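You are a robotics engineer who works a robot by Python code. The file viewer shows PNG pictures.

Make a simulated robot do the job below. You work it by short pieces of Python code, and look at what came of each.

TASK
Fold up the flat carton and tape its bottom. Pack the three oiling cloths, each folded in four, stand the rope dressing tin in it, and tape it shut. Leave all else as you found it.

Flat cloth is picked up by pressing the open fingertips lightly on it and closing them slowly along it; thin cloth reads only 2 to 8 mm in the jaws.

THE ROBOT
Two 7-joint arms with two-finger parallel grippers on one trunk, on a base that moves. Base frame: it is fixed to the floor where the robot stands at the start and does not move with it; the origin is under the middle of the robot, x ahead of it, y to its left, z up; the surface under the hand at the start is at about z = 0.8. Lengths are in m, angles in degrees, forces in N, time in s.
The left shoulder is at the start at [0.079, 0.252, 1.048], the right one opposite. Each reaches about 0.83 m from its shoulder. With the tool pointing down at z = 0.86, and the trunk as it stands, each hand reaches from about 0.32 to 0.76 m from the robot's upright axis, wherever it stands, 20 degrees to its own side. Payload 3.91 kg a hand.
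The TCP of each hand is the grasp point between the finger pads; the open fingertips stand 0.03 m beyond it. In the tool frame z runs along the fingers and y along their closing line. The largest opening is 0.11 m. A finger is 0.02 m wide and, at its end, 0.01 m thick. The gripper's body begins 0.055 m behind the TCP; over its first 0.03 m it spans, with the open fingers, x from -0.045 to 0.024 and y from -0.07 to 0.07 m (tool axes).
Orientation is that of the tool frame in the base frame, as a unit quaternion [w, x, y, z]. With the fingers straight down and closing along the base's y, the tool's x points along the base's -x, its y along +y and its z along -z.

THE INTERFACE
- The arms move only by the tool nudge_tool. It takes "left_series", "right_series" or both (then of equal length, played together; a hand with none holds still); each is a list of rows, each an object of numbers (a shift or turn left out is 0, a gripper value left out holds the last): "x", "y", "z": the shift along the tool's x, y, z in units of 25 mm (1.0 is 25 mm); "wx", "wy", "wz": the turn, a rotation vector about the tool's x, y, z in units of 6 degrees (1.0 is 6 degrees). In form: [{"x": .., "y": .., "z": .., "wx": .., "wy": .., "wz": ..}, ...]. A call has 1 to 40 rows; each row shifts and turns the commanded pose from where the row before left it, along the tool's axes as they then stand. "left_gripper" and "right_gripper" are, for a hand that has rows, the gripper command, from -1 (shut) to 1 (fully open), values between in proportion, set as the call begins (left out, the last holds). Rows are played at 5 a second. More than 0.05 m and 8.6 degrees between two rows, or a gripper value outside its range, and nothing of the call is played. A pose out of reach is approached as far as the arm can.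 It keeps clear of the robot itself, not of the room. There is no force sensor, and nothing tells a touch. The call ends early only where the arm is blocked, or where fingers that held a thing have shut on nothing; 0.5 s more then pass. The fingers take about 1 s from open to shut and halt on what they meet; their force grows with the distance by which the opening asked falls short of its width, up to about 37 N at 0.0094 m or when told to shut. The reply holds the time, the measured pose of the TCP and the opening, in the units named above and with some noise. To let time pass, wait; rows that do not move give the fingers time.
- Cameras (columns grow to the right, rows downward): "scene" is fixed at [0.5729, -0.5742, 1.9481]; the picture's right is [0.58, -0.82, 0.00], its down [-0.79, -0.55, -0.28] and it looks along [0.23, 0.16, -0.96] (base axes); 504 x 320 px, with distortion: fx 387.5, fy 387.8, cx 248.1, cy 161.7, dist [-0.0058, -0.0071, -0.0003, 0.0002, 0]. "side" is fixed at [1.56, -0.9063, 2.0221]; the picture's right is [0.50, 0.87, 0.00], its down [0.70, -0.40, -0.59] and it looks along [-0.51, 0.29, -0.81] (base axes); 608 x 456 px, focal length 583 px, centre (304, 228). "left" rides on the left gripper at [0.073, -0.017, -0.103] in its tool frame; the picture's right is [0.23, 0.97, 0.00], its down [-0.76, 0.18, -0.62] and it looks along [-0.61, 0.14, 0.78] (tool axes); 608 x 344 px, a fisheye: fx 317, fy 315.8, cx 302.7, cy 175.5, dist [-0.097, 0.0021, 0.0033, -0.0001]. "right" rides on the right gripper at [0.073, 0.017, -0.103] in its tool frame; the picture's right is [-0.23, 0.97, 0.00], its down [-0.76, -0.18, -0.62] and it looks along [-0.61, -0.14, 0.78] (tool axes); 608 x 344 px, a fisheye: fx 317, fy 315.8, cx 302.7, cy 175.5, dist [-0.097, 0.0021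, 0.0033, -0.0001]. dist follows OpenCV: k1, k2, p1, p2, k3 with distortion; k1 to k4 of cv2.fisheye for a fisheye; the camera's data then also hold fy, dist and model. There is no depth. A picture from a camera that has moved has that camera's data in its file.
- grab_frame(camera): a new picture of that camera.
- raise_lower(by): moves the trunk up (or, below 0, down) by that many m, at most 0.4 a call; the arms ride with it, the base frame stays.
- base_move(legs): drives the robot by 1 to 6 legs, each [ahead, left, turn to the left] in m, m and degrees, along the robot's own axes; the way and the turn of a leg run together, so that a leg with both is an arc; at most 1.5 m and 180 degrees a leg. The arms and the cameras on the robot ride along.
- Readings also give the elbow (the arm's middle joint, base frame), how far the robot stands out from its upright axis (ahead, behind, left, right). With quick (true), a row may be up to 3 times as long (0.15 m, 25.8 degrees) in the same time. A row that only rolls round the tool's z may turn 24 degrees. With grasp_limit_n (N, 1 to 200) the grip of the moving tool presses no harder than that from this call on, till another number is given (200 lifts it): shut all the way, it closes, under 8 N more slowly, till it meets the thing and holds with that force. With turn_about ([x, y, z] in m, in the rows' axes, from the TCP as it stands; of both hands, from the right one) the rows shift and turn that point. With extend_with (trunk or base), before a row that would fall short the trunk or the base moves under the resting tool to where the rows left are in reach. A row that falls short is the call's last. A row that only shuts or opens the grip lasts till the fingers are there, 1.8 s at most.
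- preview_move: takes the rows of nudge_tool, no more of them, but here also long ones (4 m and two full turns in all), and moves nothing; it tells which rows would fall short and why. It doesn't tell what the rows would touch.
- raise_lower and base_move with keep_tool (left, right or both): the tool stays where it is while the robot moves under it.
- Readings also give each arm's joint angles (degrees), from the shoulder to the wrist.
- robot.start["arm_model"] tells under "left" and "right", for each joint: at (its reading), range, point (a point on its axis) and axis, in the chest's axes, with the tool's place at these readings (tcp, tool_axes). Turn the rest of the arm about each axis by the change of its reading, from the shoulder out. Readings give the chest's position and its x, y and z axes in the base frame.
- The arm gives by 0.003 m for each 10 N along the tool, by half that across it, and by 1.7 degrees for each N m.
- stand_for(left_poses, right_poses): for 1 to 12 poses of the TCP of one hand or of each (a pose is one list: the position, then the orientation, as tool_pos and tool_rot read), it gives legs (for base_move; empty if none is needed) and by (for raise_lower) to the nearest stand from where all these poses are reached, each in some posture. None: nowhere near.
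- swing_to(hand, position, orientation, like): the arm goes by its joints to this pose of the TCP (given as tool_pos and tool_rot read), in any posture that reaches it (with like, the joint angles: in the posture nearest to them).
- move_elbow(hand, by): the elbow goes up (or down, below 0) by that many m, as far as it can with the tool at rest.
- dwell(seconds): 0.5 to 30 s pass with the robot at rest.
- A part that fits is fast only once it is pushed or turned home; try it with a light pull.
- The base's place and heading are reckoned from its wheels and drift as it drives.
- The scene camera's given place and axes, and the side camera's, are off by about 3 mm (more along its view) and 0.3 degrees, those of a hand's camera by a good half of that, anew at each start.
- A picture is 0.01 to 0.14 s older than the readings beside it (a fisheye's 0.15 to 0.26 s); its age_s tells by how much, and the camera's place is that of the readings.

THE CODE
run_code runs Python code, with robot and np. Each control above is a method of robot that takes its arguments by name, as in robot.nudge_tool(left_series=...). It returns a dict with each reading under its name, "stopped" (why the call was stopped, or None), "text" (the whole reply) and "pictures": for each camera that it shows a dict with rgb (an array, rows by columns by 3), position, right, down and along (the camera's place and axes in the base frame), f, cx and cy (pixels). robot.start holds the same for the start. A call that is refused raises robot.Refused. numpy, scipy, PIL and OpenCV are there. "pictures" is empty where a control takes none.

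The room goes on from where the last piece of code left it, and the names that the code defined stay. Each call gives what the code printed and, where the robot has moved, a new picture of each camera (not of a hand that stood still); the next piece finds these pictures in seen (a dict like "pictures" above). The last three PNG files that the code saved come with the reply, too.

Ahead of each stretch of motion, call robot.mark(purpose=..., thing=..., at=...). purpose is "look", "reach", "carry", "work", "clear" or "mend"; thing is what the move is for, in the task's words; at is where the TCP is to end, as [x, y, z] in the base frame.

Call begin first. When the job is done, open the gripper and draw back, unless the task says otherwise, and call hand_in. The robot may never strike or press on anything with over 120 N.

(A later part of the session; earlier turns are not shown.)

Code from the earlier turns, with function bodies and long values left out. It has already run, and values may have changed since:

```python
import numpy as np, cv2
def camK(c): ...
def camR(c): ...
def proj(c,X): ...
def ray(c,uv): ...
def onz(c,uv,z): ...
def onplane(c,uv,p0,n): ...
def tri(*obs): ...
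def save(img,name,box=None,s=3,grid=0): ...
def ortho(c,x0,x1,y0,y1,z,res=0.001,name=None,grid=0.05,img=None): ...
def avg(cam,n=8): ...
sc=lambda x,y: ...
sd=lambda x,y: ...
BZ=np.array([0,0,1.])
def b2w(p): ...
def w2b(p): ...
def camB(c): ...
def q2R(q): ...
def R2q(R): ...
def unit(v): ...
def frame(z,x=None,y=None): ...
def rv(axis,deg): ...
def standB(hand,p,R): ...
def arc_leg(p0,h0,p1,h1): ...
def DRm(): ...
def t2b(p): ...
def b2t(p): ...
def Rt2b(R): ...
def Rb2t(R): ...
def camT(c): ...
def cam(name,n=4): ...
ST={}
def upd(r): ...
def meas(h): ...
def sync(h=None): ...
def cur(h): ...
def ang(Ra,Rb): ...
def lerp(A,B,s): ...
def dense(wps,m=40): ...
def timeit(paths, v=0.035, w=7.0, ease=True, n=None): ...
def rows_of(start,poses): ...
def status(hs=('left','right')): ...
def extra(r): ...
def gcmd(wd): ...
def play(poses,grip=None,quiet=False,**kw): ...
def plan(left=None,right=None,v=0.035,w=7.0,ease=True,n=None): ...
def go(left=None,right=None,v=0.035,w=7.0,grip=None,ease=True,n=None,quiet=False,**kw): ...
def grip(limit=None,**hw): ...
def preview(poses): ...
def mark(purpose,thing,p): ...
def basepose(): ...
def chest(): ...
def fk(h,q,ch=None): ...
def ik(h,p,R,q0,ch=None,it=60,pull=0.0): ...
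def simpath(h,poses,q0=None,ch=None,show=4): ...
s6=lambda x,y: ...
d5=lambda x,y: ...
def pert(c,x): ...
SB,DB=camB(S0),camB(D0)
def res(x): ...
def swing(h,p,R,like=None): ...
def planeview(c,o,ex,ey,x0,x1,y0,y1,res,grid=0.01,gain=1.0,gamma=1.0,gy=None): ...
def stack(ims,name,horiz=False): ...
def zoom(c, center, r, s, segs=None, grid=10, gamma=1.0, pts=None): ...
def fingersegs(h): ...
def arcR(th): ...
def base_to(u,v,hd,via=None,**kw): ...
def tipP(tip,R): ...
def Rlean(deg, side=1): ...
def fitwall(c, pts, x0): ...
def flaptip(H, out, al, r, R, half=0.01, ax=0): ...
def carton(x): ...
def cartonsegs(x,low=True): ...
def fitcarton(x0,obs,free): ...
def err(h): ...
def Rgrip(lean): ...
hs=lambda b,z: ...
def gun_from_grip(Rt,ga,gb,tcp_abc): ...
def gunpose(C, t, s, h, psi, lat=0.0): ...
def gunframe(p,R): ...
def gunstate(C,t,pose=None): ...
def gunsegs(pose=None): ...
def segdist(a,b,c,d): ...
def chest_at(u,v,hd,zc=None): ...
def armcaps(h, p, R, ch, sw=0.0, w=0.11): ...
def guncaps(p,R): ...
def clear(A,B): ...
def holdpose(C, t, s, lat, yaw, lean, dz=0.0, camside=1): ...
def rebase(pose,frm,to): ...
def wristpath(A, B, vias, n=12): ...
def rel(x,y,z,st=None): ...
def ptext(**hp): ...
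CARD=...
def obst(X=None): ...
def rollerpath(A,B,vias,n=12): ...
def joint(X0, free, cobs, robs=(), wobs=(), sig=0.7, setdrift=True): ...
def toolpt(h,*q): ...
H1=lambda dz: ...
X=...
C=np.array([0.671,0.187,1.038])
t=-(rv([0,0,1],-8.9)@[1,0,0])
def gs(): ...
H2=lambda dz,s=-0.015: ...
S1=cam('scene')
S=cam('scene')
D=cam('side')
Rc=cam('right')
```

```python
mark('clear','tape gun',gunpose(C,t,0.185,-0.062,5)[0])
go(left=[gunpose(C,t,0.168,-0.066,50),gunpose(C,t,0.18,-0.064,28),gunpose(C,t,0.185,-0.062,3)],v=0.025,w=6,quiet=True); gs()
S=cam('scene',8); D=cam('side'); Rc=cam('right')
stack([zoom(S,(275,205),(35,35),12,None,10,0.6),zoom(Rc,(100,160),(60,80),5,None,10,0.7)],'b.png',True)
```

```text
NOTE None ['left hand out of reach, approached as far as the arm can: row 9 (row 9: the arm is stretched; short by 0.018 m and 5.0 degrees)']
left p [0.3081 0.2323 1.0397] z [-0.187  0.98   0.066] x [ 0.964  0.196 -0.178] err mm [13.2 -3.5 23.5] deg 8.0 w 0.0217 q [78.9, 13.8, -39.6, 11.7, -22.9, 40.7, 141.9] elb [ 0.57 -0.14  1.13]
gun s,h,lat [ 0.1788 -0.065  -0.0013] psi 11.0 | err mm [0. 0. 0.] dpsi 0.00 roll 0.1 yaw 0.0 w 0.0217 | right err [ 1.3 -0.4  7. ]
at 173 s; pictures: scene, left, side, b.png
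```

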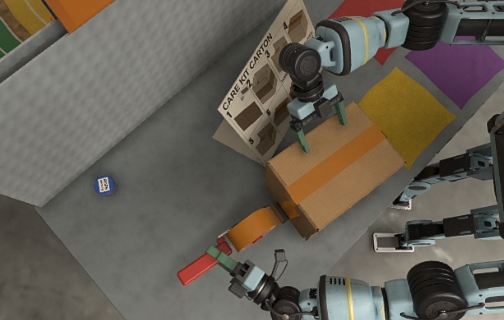

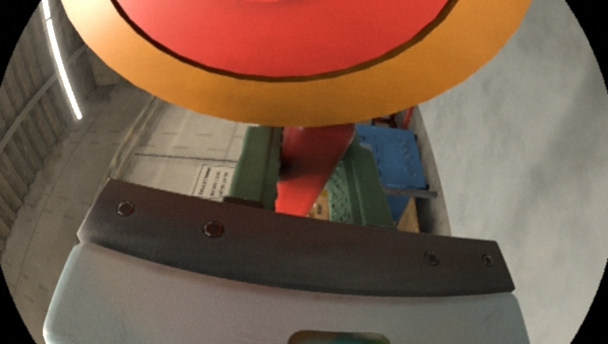

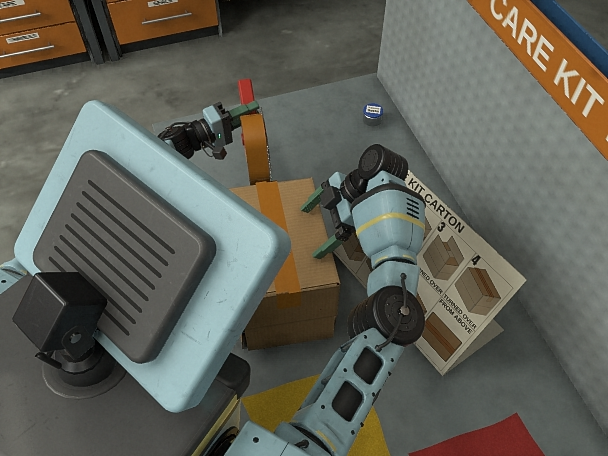

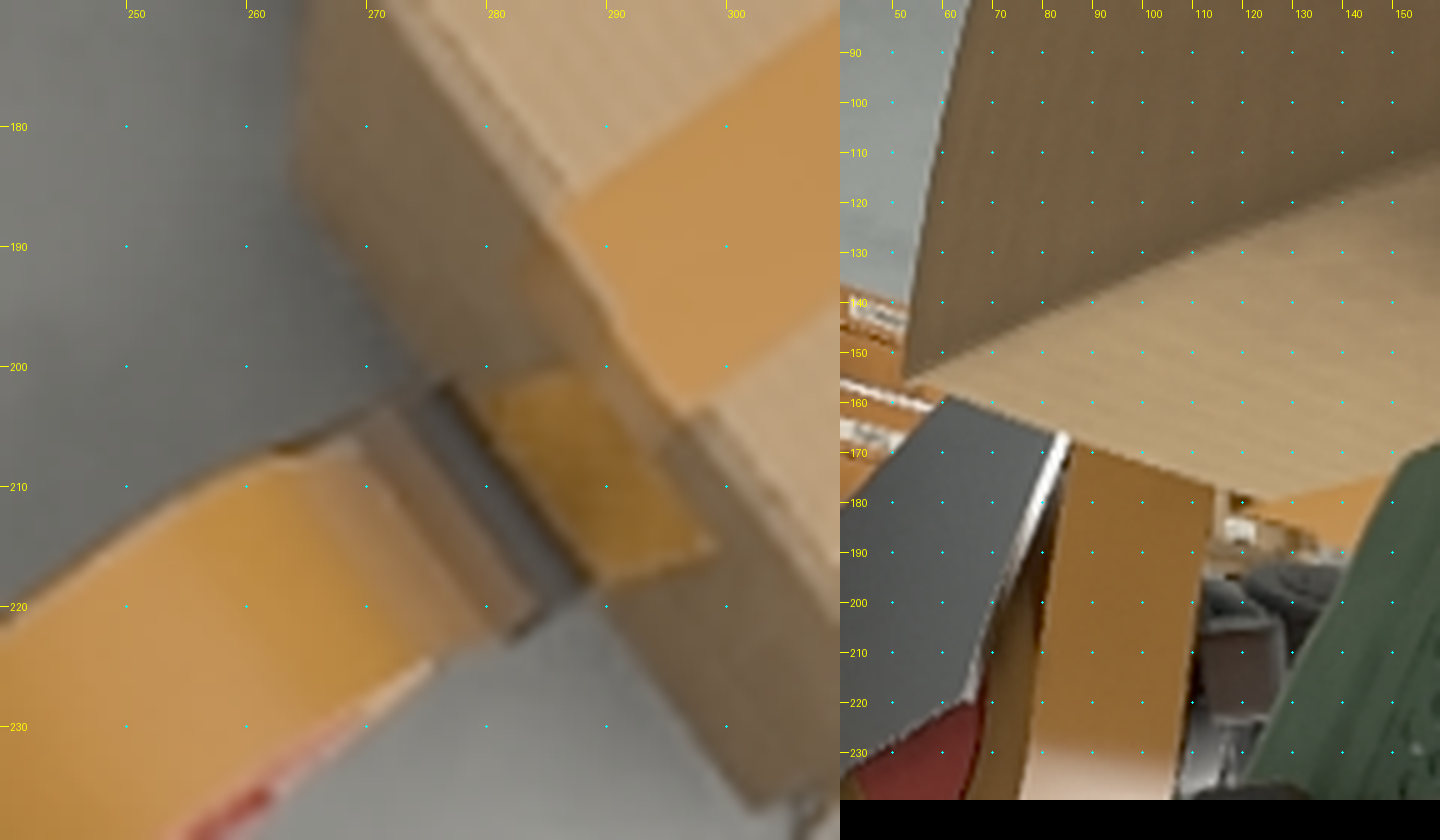

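```python
mark('work','cut the tape',gunpose(C,t,0.16,-0.083,50)[0])
go(left=[gunpose(C,t,0.176,-0.070,35),gunpose(C,t,0.172,-0.078,52),gunpose(C,t,0.167,-0.082,52)],v=0.02,w=5,quiet=True); gs()
S=cam('scene',4); D=cam('side'); Rc=cam('right')
stack([zoom(S,(280,200),(35,45),7,None,10,0.7),zoom(D,(262,170),(30,45),7,None,10,0.7),zoom(Rc,(120,170),(60,80),4,None,10,0.7)],'b.png',True)
```

```text
gun s,h,lat [ 0.168  -0.0808  0.0014] psi 52.2 | err mm [1.  1.2 1.4] dpsi 0.18 roll 0.0 yaw 0.3 w 0.0217 | right err [ 1.3 -0.4  7. ]
at 175 s; pictures: scene, left, side, b.png
```

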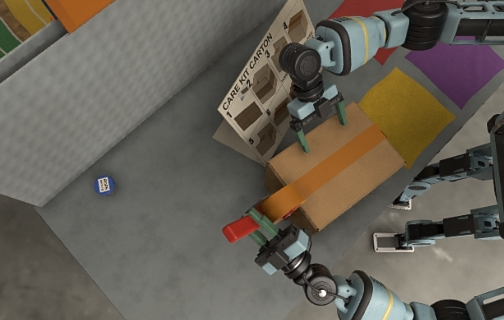

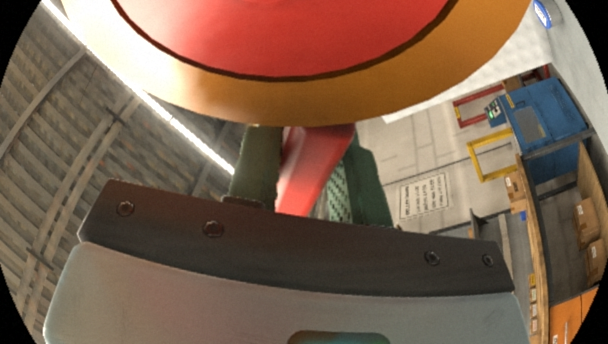

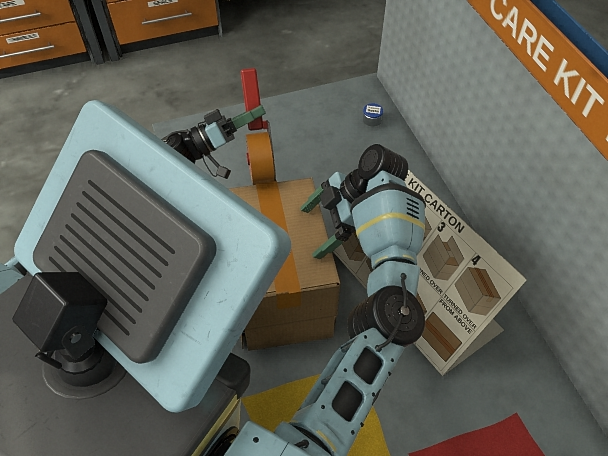

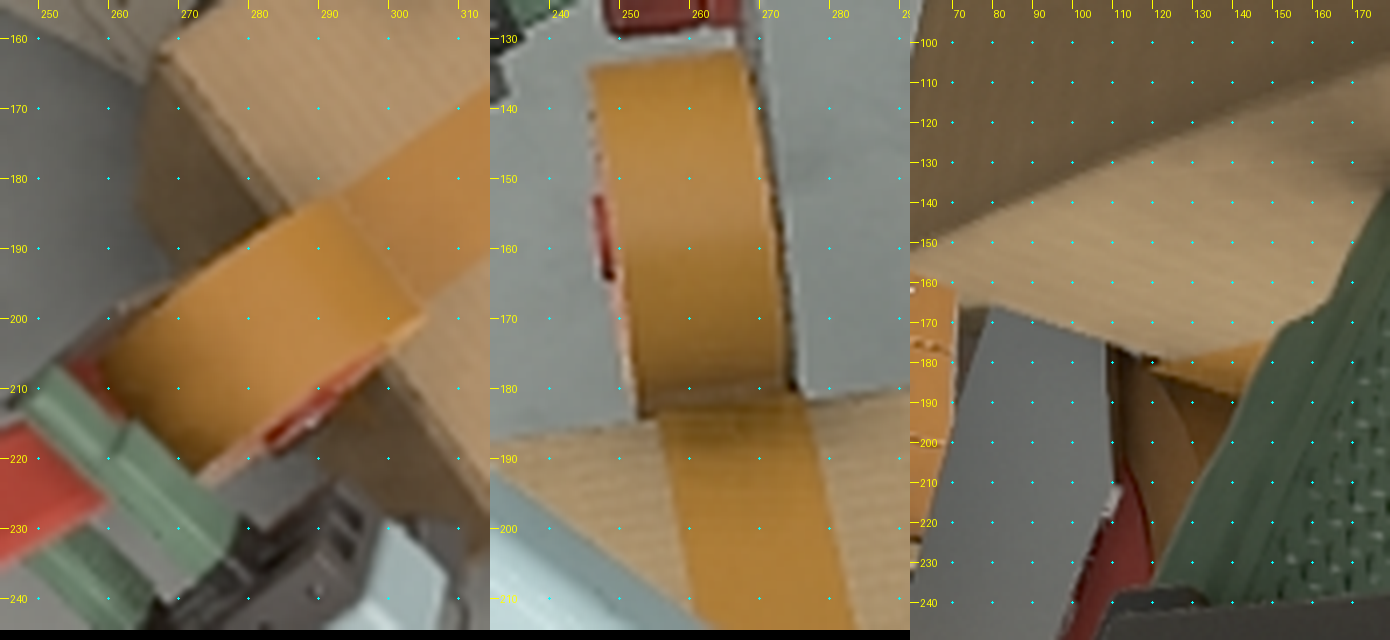

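```python
go(left=[gunpose(C,t,0.162,-0.083,50.5),gunpose(C,t,0.157,-0.084,49.5)],v=0.003,w=2,quiet=True); gs()
```

```text
gun s,h,lat [ 0.166  -0.082   0.0007] psi 50.6 | err mm [9.  2.  0.7] dpsi 1.07 roll 0.2 yaw 0.5 w 0.0217 | right err [ 1.2 -0.5  7. ]
at 176 s; pictures: scene, left, side
```

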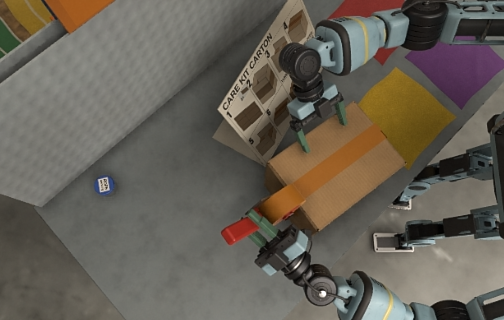

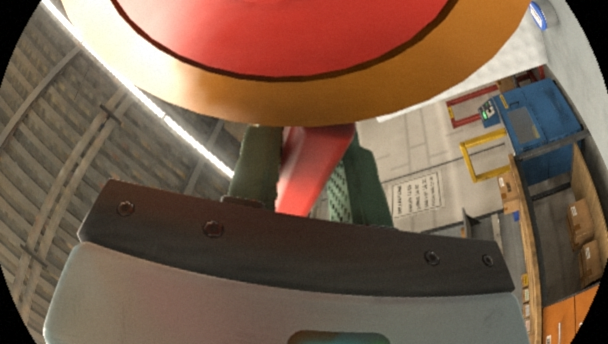

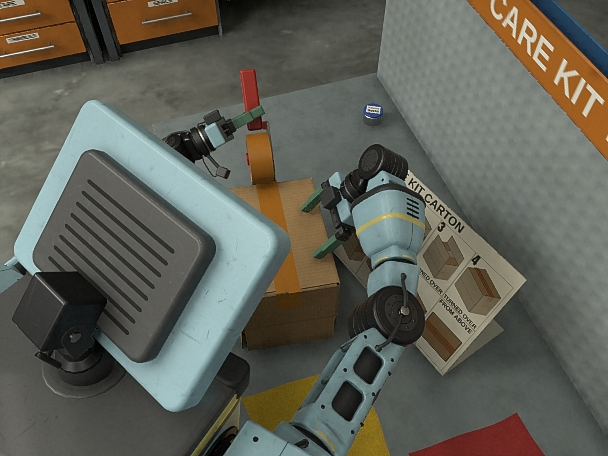

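```python
go(left=[gunpose(C,t,0.1535,-0.083,46.5)],v=0.003,w=1.5,quiet=True); gs()
```

```text
gun s,h,lat [ 0.1618 -0.0826  0.0006] psi 47.7 | err mm [8.3 0.4 0.6] dpsi 1.24 roll 0.2 yaw 0.2 w 0.0217 | right err [ 1.4 -0.6  7. ]
at 177 s; pictures: scene, left, side
```

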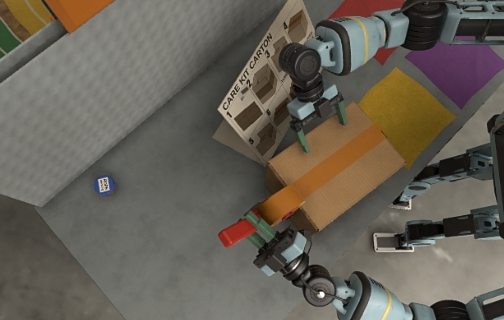

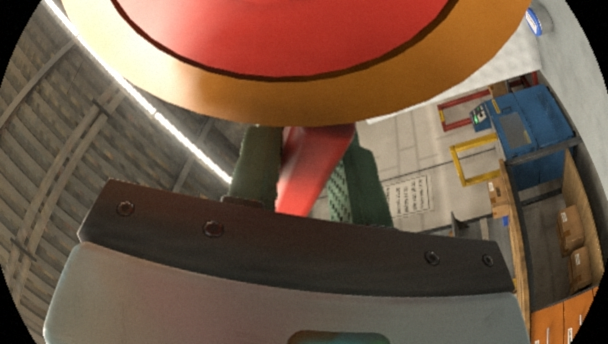

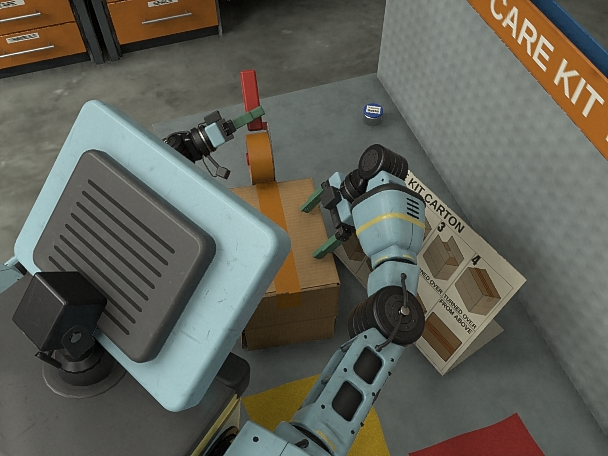

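```python
go(left=[gunpose(C,t,0.168,-0.081,42),gunpose(C,t,0.178,-0.068,14)],v=0.025,w=6,quiet=True); gs()
S=cam('scene',8); D=cam('side'); Rc=cam('right')
stack([zoom(S,(278,205),(35,35),12,None,10,0.6),zoom(Rc,(100,160),(60,80),5,None,10,0.7)],'b.png',True)
```

```text
gun s,h,lat [ 0.1785 -0.0677  0.0008] psi 14.2 | err mm [0.5 0.3 0.8] dpsi 0.19 roll -0.0 yaw 0.2 w 0.0217 | right err [ 1.4 -0.6  7. ]
at 179 s; pictures: scene, left, side, b.png
```

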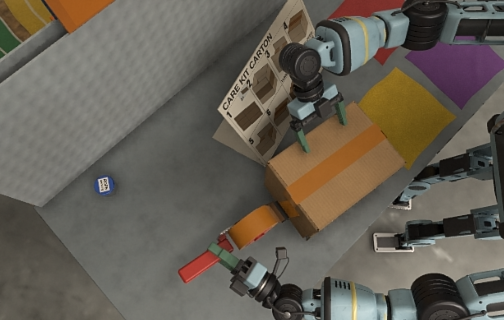

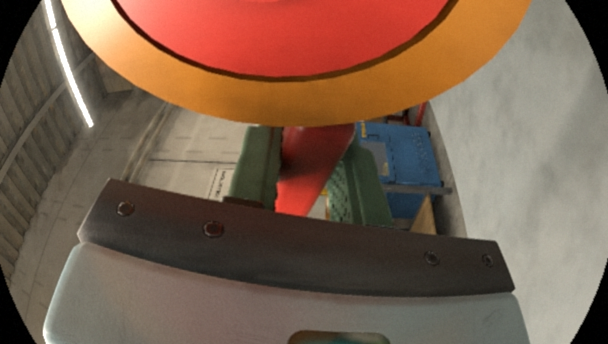

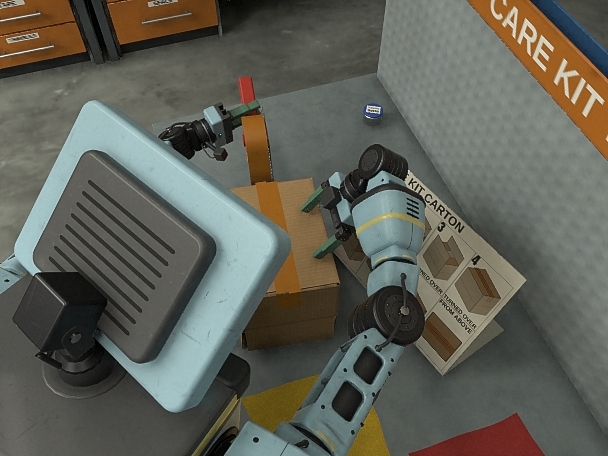

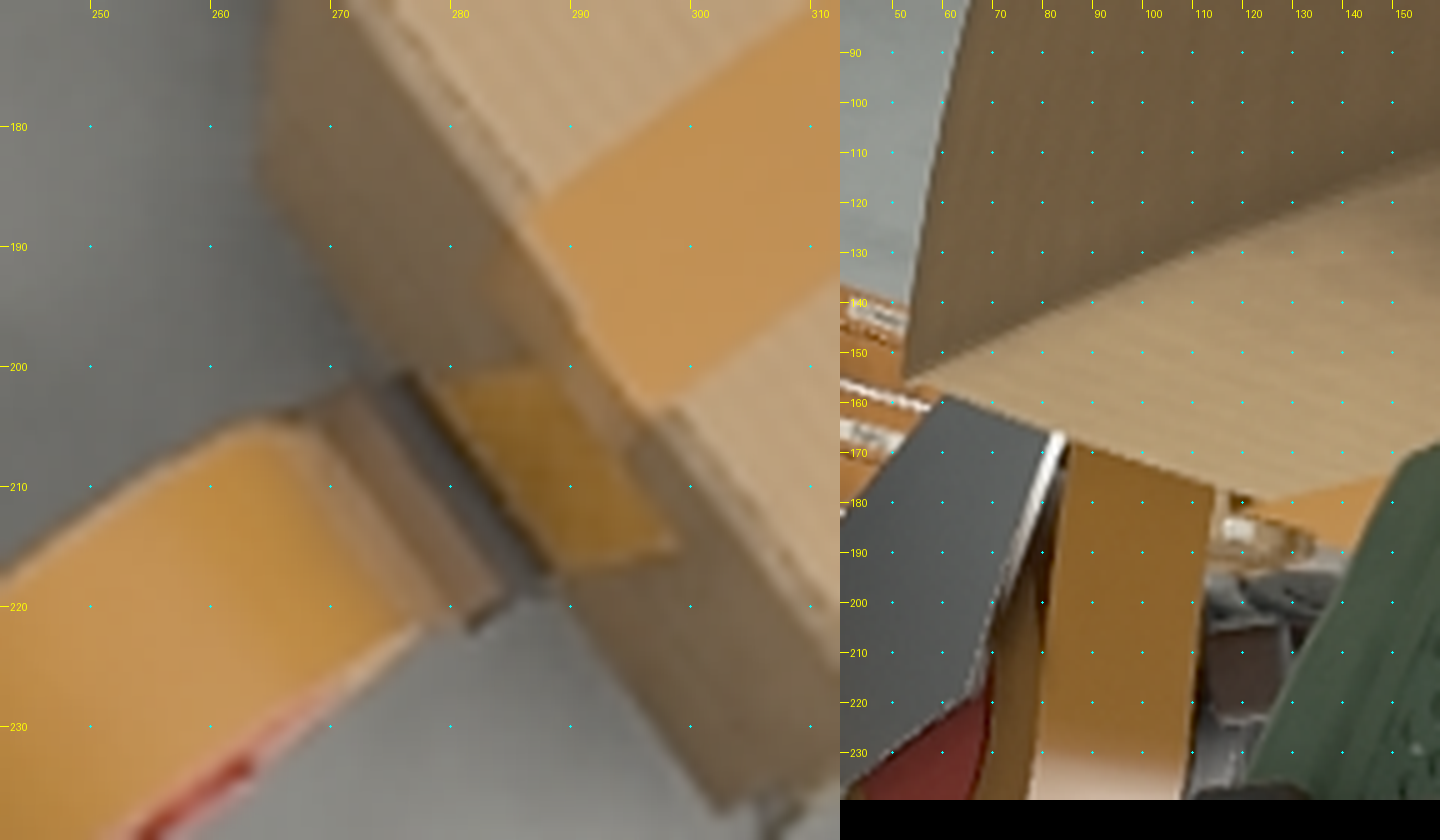

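```python
S=cam('scene',24); cvec=np.cross(t,BZ)
for uv in [(287,188.5),(296.5,203.5),(282.5,192),(286.3,200),(299,215),(279,201.5),(289,217),(267,162),(316.5,230.5),(263.5,185)]:
    q=onplane(S,uv,C+0.143*t,t)-C; q2=onz(S,uv,1.034)-C; print(uv,'wall lat,h',(q@cvec).round(4),q[2].round(4),' top s,lat',(q2@t).round(4),(q2@cvec).round(4))
a=planeview(S,C+0.143*t,-cvec,BZ,-0.11,0.11,-0.2,0.03,0.0003,0.02,gamma=0.6)
stack([a,zoom(S,(285,202),(22,22),17,None,5,0.6)],'a.png',True)
```

```text
(287, 188.5) wall lat,h 0.0199 -0.0111  top s,lat 0.1445 0.0191
(296.5, 203.5) wall lat,h -0.0215 -0.0272  top s,lat 0.1477 -0.0232
(282.5, 192) wall lat,h 0.0278 -0.0843  top s,lat 0.1584 0.0184
(286.3, 200) wall lat,h 0.0074 -0.1082  top s,lat 0.1626 -0.0024
(299, 215) wall lat,h -0.0447 -0.0898  top s,lat 0.1594 -0.0485
(279, 201.5) wall lat,h 0.0262 -0.2158  top s,lat 0.179 0.0047
(289, 217) wall lat,h -0.0261 -0.2349  top s,lat 0.1816 -0.0387
(267, 162) wall lat,h 0.1026 -0.0138  top s,lat 0.145 0.1005
(316.5, 230.5) wall lat,h -0.1012 -0.0278  top s,lat 0.1479 -0.1009
(263.5, 185) wall lat,h 0.1009 -0.2671  top s,lat 0.1858 0.0586
at 179 s; pictures: a.png
```

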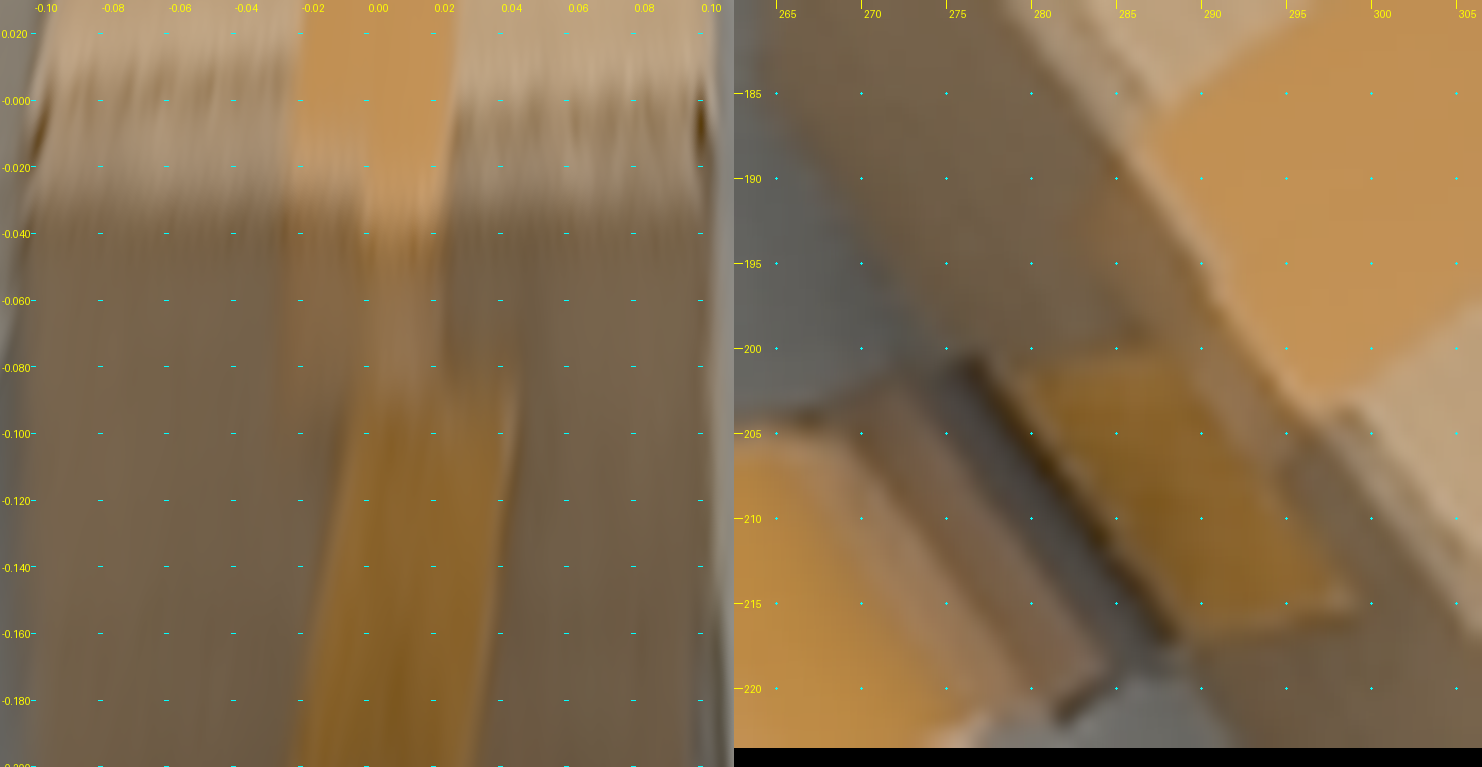

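```python
def cutpose(chi,d,h,psi,y=-0.02):
    tt=rv([0,0,1],-chi)@t
    return gunpose(C+(0.147+d)*t+y*np.cross(t,BZ),tt,0,h,psi)
seq=[cutpose(0,0.04,-0.068,20,0.0),cutpose(25,0.038,-0.08,27,-0.008),cutpose(50,0.037,-0.09,38,-0.015),cutpose(72,0.036,-0.10,52),cutpose(88,0.035,-0.105,65),cutpose(88,0.035,-0.112,85)]
X.update(u=C[0],v=C[1],yaw=-8.9,zt=1.034)
for st in[(0.70,-0.22,100),(0.72,-0.25,95),(0.75,-0.22,105)]:
    ch=chest_at(*st); q=ST['left_joint angles']; print(st,'right reach',armcaps('right',*H2(0),ch,0)[1].round(3))
    for P_ in seq:
        q,e=ik('left',*P_,q,ch,pull=0.1,it=150); B,d,_=armcaps('left',*P_,ch,0,0.022)
        print(q.round(0),round(e,4),'d %.2f'%d,'card %.3f'%clear(obst(),B+guncaps(*P_)),'carton %.3f'%clear(obst(X)[10:],B),'right %.3f'%clear(armcaps('right',*H2(0),ch,0)[0],B+guncaps(*P_)))
```

```text
(0.7, -0.22, 100) right reach 0.585
[ 15.  36. -15. 122. -34. -33. 136.] 0.0001 d 0.36 card 0.176 carton 0.090 right 0.146
[ 29.  44. -24. 108. -21.  -4. 132.] 0.0 d 0.43 card 0.178 carton 0.110 right 0.135
[ 47.  45. -39.  93. -18.  24. 129.] 0.0 d 0.48 card 0.172 carton 0.113 right 0.104
[ 55.  39. -44.  83. -21.  51. 124.] 0.0 d 0.52 card 0.175 carton 0.083 right 0.090
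[ 58.  35. -44.  78. -21.  71. 117.] 0.0 d 0.54 card 0.184 carton 0.077 right 0.099
[ 49.  39. -37.  89. -22.  75.  99.] 0.0 d 0.50 card 0.187 carton 0.083 right 0.126
(0.72, -0.25, 95) right reach 0.642
[ 12.  37.  -7. 120. -33. -30. 136.] 0.0001 d 0.37 card 0.176 carton 0.090 right 0.146
[ 25.  46. -17. 104. -20.  -1. 133.] 0.0 d 0.44 card 0.178 carton 0.110 right 0.135
[ 44.  47. -33.  89. -18.  28. 130.] 0.0 d 0.50 card 0.172 carton 0.113 right 0.104
[ 53.  42. -37.  79. -21.  55. 124.] 0.0 d 0.53 card 0.175 carton 0.083 right 0.090
[ 57.  38. -38.  74. -22.  75. 117.] 0.0 d 0.55 card 0.184 carton 0.077 right 0.099
[ 47.  42. -31.  86. -21.  78. 100.] 0.0 d 0.51 card 0.187 carton 0.083 right 0.126
(0.75, -0.22, 105) right reach 0.584
[ 21.  38. -17. 115. -29. -25. 136.] 0.0 d 0.40 card 0.176 carton 0.090 right 0.146
[ 38.  44. -31.  98. -17.   4. 132.] 0.0 d 0.47 card 0.178 carton 0.110 right 0.135
[ 55.  42. -45.  82. -16.  34. 129.] 0.0 d 0.52 card 0.172 carton 0.113 right 0.104
[ 62.  35. -48.  71. -19.  61. 123.] 0.0 d 0.56 card 0.175 carton 0.083 right 0.090
[ 65.  31. -49.  65. -19.  81. 116.] 0.0 d 0.57 card 0.184 carton 0.077 right 0.099
[ 57.  36. -43.  78. -19.  84.  99.] 0.0 d 0.53 card 0.187 carton 0.083 right 0.126
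at 179 s; pictures: none, as the robot has not moved
```

```python
import inspect
print(status())
print(basepose(), gs())
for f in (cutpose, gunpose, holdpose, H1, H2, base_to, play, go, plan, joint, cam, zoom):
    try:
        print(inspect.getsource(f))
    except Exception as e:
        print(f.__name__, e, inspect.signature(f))
```

```text
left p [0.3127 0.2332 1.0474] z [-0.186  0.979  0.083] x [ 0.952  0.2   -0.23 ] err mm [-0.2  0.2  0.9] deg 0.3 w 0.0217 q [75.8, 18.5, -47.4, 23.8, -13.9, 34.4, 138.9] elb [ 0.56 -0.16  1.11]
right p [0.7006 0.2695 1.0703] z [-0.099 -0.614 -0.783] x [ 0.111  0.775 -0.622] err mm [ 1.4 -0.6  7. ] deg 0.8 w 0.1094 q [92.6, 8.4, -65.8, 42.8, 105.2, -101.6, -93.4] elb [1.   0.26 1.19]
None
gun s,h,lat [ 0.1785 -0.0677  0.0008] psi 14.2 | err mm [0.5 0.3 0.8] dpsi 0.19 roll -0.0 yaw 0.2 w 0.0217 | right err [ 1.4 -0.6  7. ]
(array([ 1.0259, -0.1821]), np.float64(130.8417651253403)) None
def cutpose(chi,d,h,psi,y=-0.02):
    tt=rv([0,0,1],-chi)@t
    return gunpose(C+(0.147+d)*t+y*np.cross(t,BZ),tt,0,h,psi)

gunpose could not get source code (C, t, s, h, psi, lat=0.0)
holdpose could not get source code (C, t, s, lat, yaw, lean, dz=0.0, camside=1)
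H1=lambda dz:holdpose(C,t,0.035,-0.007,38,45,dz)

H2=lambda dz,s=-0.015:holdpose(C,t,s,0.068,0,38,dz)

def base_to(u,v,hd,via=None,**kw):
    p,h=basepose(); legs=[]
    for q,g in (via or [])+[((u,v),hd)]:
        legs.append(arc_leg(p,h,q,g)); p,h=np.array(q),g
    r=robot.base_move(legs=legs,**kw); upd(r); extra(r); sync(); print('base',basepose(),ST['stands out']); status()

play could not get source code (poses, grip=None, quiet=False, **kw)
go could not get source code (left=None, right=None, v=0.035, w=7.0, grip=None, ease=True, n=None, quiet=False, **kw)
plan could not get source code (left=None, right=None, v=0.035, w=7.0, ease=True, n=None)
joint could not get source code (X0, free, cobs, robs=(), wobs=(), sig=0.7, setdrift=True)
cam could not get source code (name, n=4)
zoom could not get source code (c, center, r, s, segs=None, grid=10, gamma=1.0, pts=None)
at 179 s; pictures: none, as the robot has not moved
```

```python
import glob
s=''
for f in sorted(glob.glob('lib*.py'))[:4]:
    s+='#####'+f+'\n'+open(f).read()
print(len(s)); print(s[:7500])
```

```text
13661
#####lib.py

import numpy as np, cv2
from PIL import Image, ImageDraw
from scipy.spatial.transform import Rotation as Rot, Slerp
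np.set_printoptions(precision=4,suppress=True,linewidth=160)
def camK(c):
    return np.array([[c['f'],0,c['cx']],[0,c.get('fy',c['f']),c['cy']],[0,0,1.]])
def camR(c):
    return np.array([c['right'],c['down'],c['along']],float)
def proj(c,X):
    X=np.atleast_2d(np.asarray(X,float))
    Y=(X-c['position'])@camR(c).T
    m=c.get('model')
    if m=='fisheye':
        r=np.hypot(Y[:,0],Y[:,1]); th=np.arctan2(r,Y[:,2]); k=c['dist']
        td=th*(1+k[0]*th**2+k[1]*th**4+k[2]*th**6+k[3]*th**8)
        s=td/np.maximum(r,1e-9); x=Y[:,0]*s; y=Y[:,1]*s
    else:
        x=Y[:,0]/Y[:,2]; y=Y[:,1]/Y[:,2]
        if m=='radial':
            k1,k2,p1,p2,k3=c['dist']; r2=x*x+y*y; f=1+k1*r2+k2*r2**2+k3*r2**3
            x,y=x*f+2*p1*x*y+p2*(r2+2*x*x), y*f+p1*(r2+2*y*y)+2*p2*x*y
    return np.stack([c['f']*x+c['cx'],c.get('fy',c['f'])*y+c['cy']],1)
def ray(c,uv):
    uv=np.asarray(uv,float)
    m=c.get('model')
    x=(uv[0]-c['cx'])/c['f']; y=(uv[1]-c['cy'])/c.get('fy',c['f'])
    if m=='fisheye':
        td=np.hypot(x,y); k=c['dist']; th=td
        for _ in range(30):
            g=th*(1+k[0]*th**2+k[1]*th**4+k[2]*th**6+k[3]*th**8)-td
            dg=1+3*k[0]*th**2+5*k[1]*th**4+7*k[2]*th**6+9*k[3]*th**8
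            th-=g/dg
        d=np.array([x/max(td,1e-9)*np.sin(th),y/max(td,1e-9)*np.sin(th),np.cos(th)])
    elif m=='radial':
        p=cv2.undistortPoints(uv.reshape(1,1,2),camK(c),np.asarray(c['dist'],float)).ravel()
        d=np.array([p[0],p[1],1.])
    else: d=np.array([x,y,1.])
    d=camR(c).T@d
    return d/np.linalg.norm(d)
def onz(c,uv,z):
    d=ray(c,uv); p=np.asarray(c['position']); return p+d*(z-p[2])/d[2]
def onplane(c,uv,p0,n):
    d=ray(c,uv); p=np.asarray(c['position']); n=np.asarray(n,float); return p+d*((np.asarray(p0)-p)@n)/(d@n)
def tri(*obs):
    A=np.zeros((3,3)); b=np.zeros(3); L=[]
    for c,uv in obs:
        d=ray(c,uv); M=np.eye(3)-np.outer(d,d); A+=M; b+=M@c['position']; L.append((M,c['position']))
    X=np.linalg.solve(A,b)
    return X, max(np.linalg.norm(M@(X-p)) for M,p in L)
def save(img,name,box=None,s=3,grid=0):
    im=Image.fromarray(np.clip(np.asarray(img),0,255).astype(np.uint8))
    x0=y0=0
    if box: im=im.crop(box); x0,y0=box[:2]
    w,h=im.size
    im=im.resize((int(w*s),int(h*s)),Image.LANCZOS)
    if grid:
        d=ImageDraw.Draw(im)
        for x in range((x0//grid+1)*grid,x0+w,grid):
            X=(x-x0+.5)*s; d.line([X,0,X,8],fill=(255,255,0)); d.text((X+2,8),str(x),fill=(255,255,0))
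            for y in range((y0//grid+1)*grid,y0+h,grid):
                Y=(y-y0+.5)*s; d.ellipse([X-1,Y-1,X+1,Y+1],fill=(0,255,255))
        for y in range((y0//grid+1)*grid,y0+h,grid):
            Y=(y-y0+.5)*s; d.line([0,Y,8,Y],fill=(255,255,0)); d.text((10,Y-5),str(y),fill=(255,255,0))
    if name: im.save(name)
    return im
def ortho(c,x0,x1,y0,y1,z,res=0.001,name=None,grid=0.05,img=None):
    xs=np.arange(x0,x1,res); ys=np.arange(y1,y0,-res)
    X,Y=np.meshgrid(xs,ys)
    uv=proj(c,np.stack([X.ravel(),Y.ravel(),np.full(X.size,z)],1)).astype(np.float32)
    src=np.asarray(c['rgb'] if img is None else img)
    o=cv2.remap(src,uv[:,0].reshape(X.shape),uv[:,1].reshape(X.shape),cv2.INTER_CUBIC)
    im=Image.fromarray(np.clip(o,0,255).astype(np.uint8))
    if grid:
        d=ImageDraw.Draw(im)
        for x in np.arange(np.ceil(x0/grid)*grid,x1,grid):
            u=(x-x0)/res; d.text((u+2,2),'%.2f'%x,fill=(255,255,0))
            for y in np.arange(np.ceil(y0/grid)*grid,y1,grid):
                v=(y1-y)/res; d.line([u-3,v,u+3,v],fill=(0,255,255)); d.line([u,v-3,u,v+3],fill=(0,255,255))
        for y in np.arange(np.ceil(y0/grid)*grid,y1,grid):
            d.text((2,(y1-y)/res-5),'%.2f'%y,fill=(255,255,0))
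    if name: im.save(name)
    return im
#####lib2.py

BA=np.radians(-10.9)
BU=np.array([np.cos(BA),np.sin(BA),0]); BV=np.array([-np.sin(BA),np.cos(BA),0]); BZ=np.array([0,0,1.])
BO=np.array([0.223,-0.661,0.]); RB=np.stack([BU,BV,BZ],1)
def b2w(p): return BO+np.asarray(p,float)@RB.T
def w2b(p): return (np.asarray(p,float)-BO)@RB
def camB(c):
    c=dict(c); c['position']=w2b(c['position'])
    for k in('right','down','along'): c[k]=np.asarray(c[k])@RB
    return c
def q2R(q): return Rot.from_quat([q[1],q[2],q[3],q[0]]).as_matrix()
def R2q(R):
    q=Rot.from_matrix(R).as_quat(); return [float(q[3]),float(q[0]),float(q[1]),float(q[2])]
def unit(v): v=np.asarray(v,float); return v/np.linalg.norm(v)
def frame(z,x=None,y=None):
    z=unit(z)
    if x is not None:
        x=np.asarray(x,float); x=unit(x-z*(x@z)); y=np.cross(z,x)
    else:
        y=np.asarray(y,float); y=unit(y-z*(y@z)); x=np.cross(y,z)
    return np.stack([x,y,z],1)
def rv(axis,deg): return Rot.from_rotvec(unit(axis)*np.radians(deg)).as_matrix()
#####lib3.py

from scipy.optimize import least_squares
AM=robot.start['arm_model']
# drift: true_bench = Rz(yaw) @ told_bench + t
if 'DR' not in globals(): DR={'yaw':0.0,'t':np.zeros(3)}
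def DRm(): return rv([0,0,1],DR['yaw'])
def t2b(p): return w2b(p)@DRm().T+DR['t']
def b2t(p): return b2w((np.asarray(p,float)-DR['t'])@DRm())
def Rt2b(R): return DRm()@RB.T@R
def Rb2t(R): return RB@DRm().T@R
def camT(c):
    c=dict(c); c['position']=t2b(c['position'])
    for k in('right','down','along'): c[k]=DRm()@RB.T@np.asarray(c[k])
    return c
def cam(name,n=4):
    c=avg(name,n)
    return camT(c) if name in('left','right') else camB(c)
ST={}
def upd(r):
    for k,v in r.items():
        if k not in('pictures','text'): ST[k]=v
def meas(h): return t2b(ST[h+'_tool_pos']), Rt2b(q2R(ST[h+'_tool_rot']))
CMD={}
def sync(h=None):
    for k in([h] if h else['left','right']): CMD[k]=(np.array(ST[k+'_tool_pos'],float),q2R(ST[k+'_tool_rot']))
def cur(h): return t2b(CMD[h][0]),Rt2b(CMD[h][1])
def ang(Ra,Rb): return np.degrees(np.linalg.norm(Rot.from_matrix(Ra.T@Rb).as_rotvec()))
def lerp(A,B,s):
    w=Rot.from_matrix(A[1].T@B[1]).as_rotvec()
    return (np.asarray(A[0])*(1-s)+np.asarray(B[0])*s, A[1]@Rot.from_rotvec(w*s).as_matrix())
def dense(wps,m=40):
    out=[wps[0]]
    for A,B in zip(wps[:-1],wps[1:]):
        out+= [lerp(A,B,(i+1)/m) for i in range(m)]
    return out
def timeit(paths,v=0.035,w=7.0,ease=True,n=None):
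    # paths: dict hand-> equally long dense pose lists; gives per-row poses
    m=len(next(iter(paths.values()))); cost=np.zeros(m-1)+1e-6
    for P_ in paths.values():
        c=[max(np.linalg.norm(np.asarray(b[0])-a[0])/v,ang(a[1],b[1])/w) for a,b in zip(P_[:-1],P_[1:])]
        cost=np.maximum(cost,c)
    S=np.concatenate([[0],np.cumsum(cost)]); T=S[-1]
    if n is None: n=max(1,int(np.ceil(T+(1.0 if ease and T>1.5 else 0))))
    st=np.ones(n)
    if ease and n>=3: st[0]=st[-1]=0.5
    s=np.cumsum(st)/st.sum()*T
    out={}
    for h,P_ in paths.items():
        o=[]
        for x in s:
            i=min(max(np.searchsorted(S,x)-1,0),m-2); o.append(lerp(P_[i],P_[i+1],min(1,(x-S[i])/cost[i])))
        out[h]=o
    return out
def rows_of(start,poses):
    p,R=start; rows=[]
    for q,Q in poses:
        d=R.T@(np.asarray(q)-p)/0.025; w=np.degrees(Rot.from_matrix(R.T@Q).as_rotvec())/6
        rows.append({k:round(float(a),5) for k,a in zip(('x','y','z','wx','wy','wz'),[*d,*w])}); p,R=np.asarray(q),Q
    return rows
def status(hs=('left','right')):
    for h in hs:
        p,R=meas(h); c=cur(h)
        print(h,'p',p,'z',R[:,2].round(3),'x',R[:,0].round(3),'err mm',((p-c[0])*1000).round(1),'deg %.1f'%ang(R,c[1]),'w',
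at 179 s; pictures: none, as the robot has not moved
```

```python
cs_={n:cam(n,4) for n in ('scene','side','left','right')}
stack([save(cs_['scene']['rgb'],None,None,2),save(cs_['side']['rgb'],None,None,2)],'a.png')
stack([save(cs_['left']['rgb'],None,None,2),save(cs_['right']['rgb'],None,None,2)],'b.png')
```

```text
at 179 s; pictures: a.png, b.png
```

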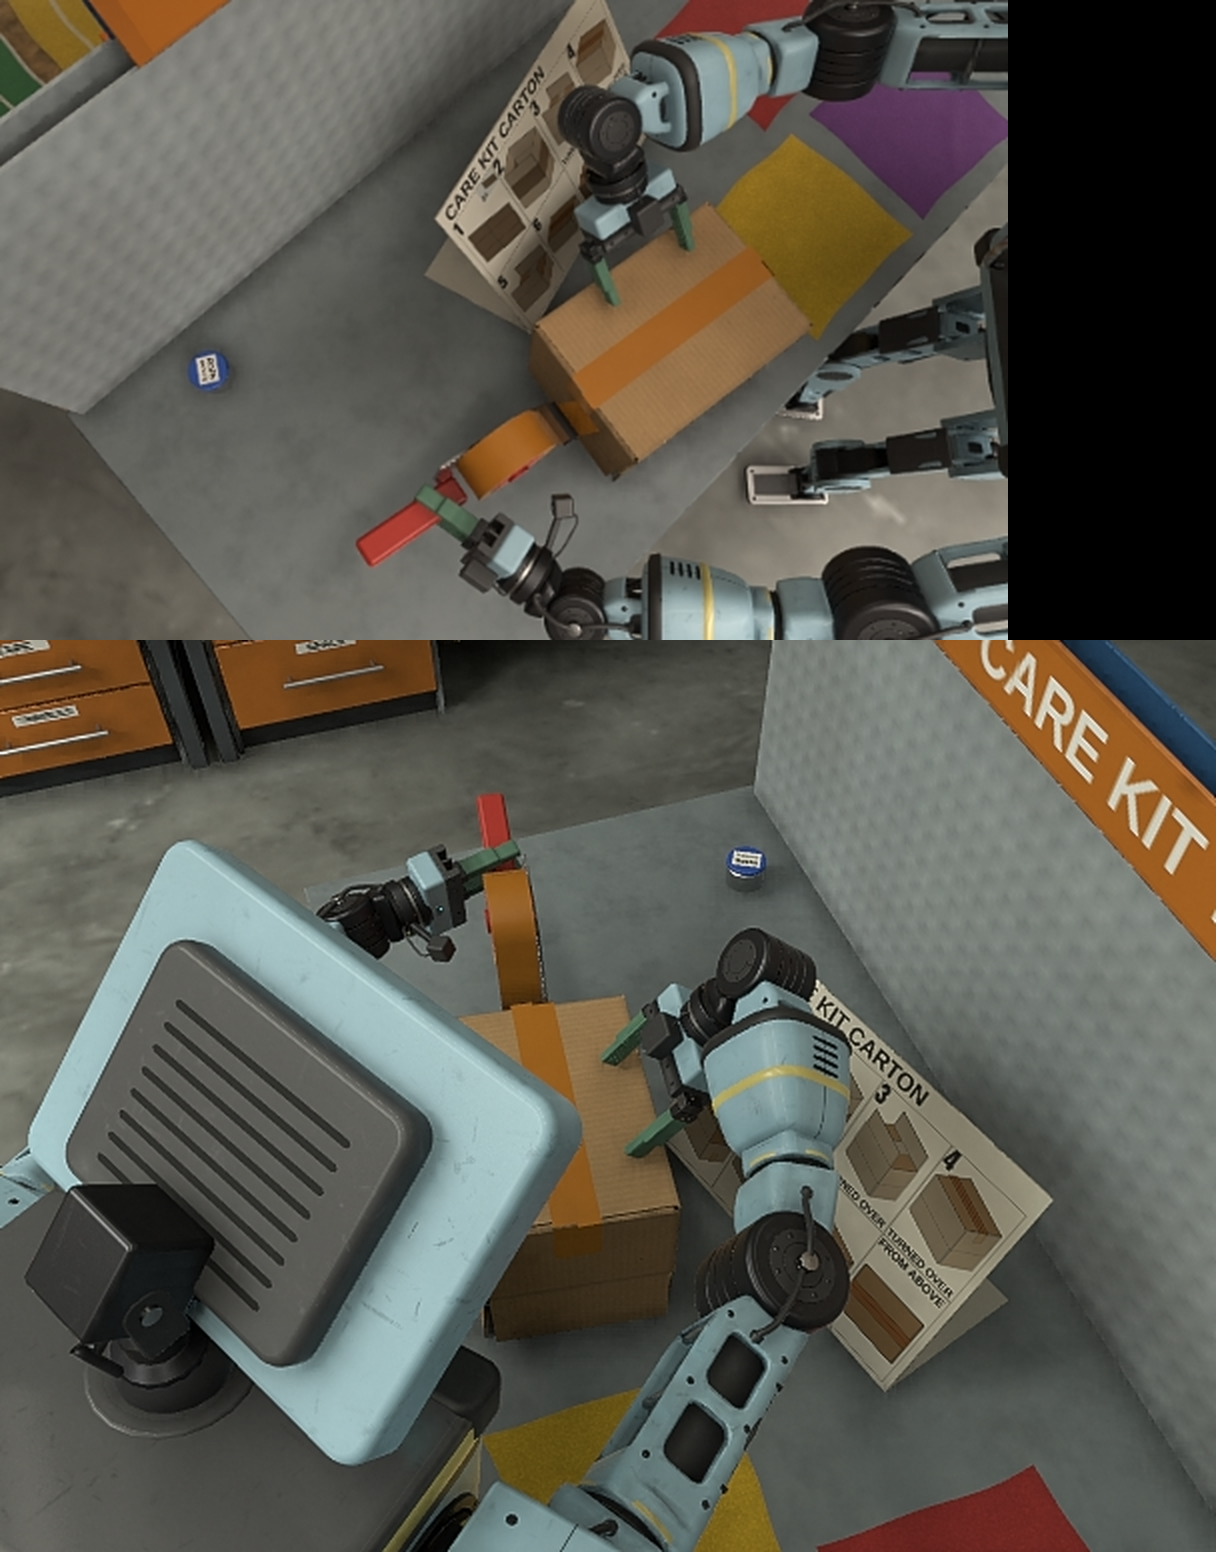

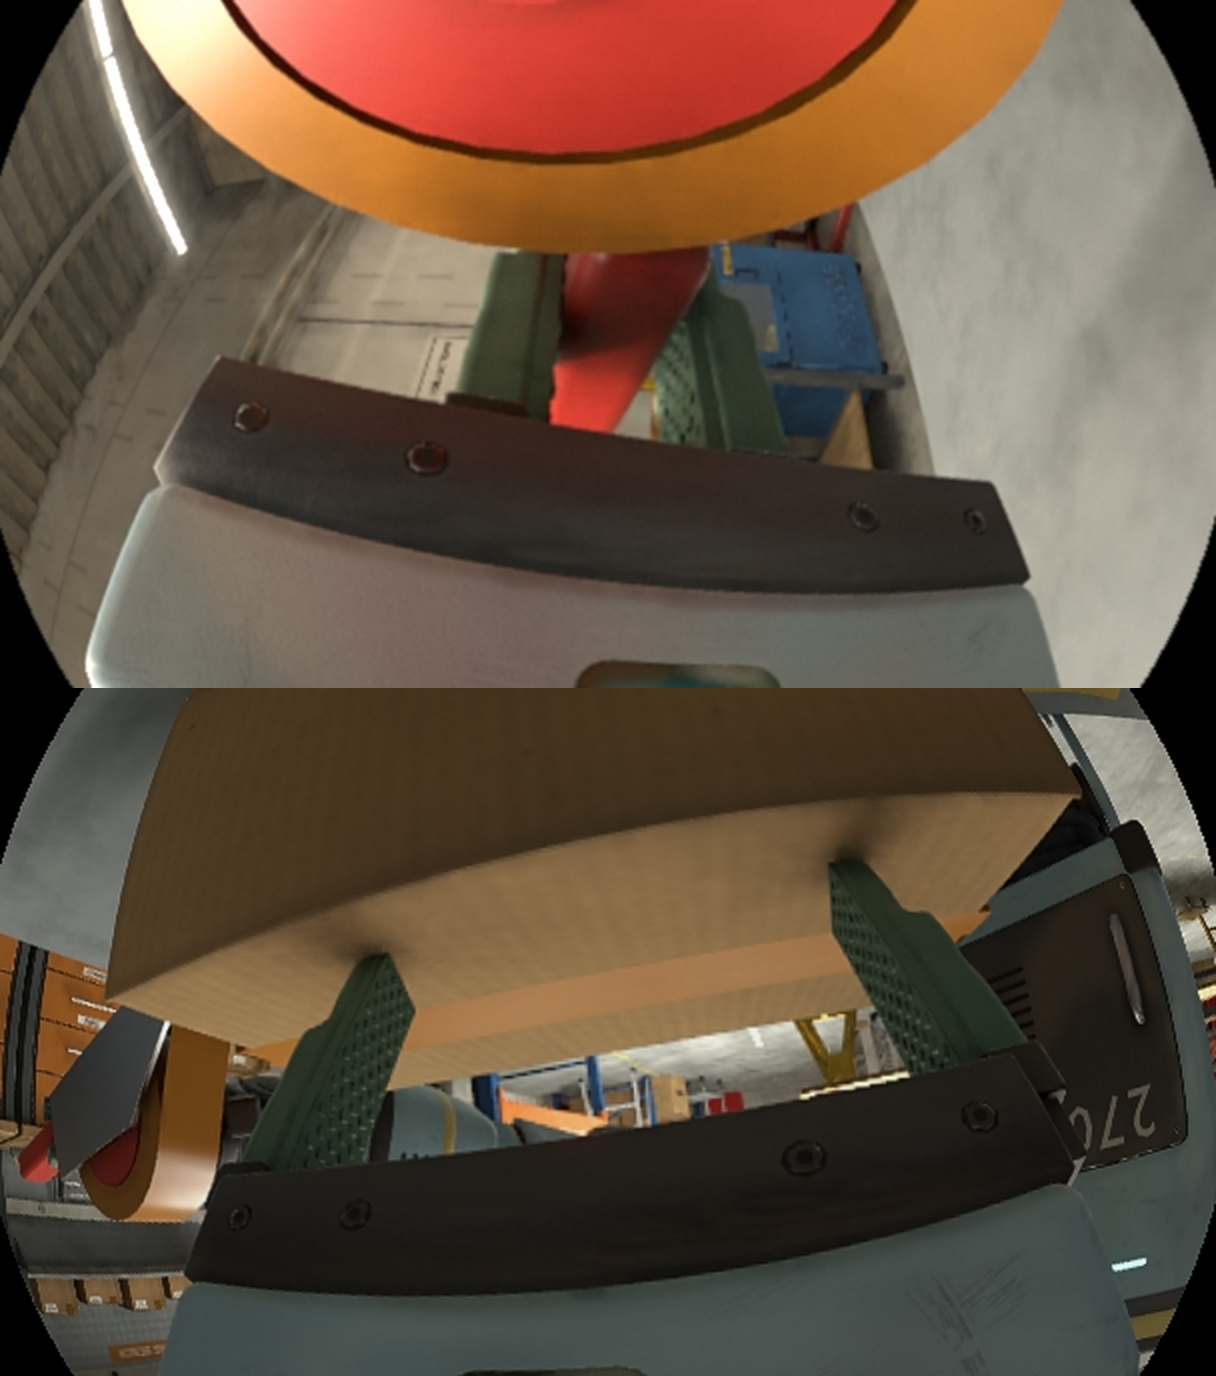

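```python
print(type(CARD), CARD if not isinstance(CARD,dict) else CARD.keys())
tl=np.array([0.546,0.487,1.066]); tr=np.array([0.95,0.606,1.066]); bl=np.array([0.586,0.342,0.80])
ex=unit(tr-tl); ey=unit(tl-bl)
ims=[planeview(c,bl,ex,ey,-0.01,0.43,-0.01,0.32,0.0005,grid=1) for c in (SB,DB)]
stack(ims,'a.png')
o,G=gunframe(*meas('left'))
stack([zoom(cs_['scene'],o,50,9),zoom(cs_['side'],o,50,9)],'b.png',True)
```

```text
<class 'dict'> dict_keys(['tl', 'tr', 'bl', 'br', 'rl'])
at 179 s; pictures: a.png, b.png
```

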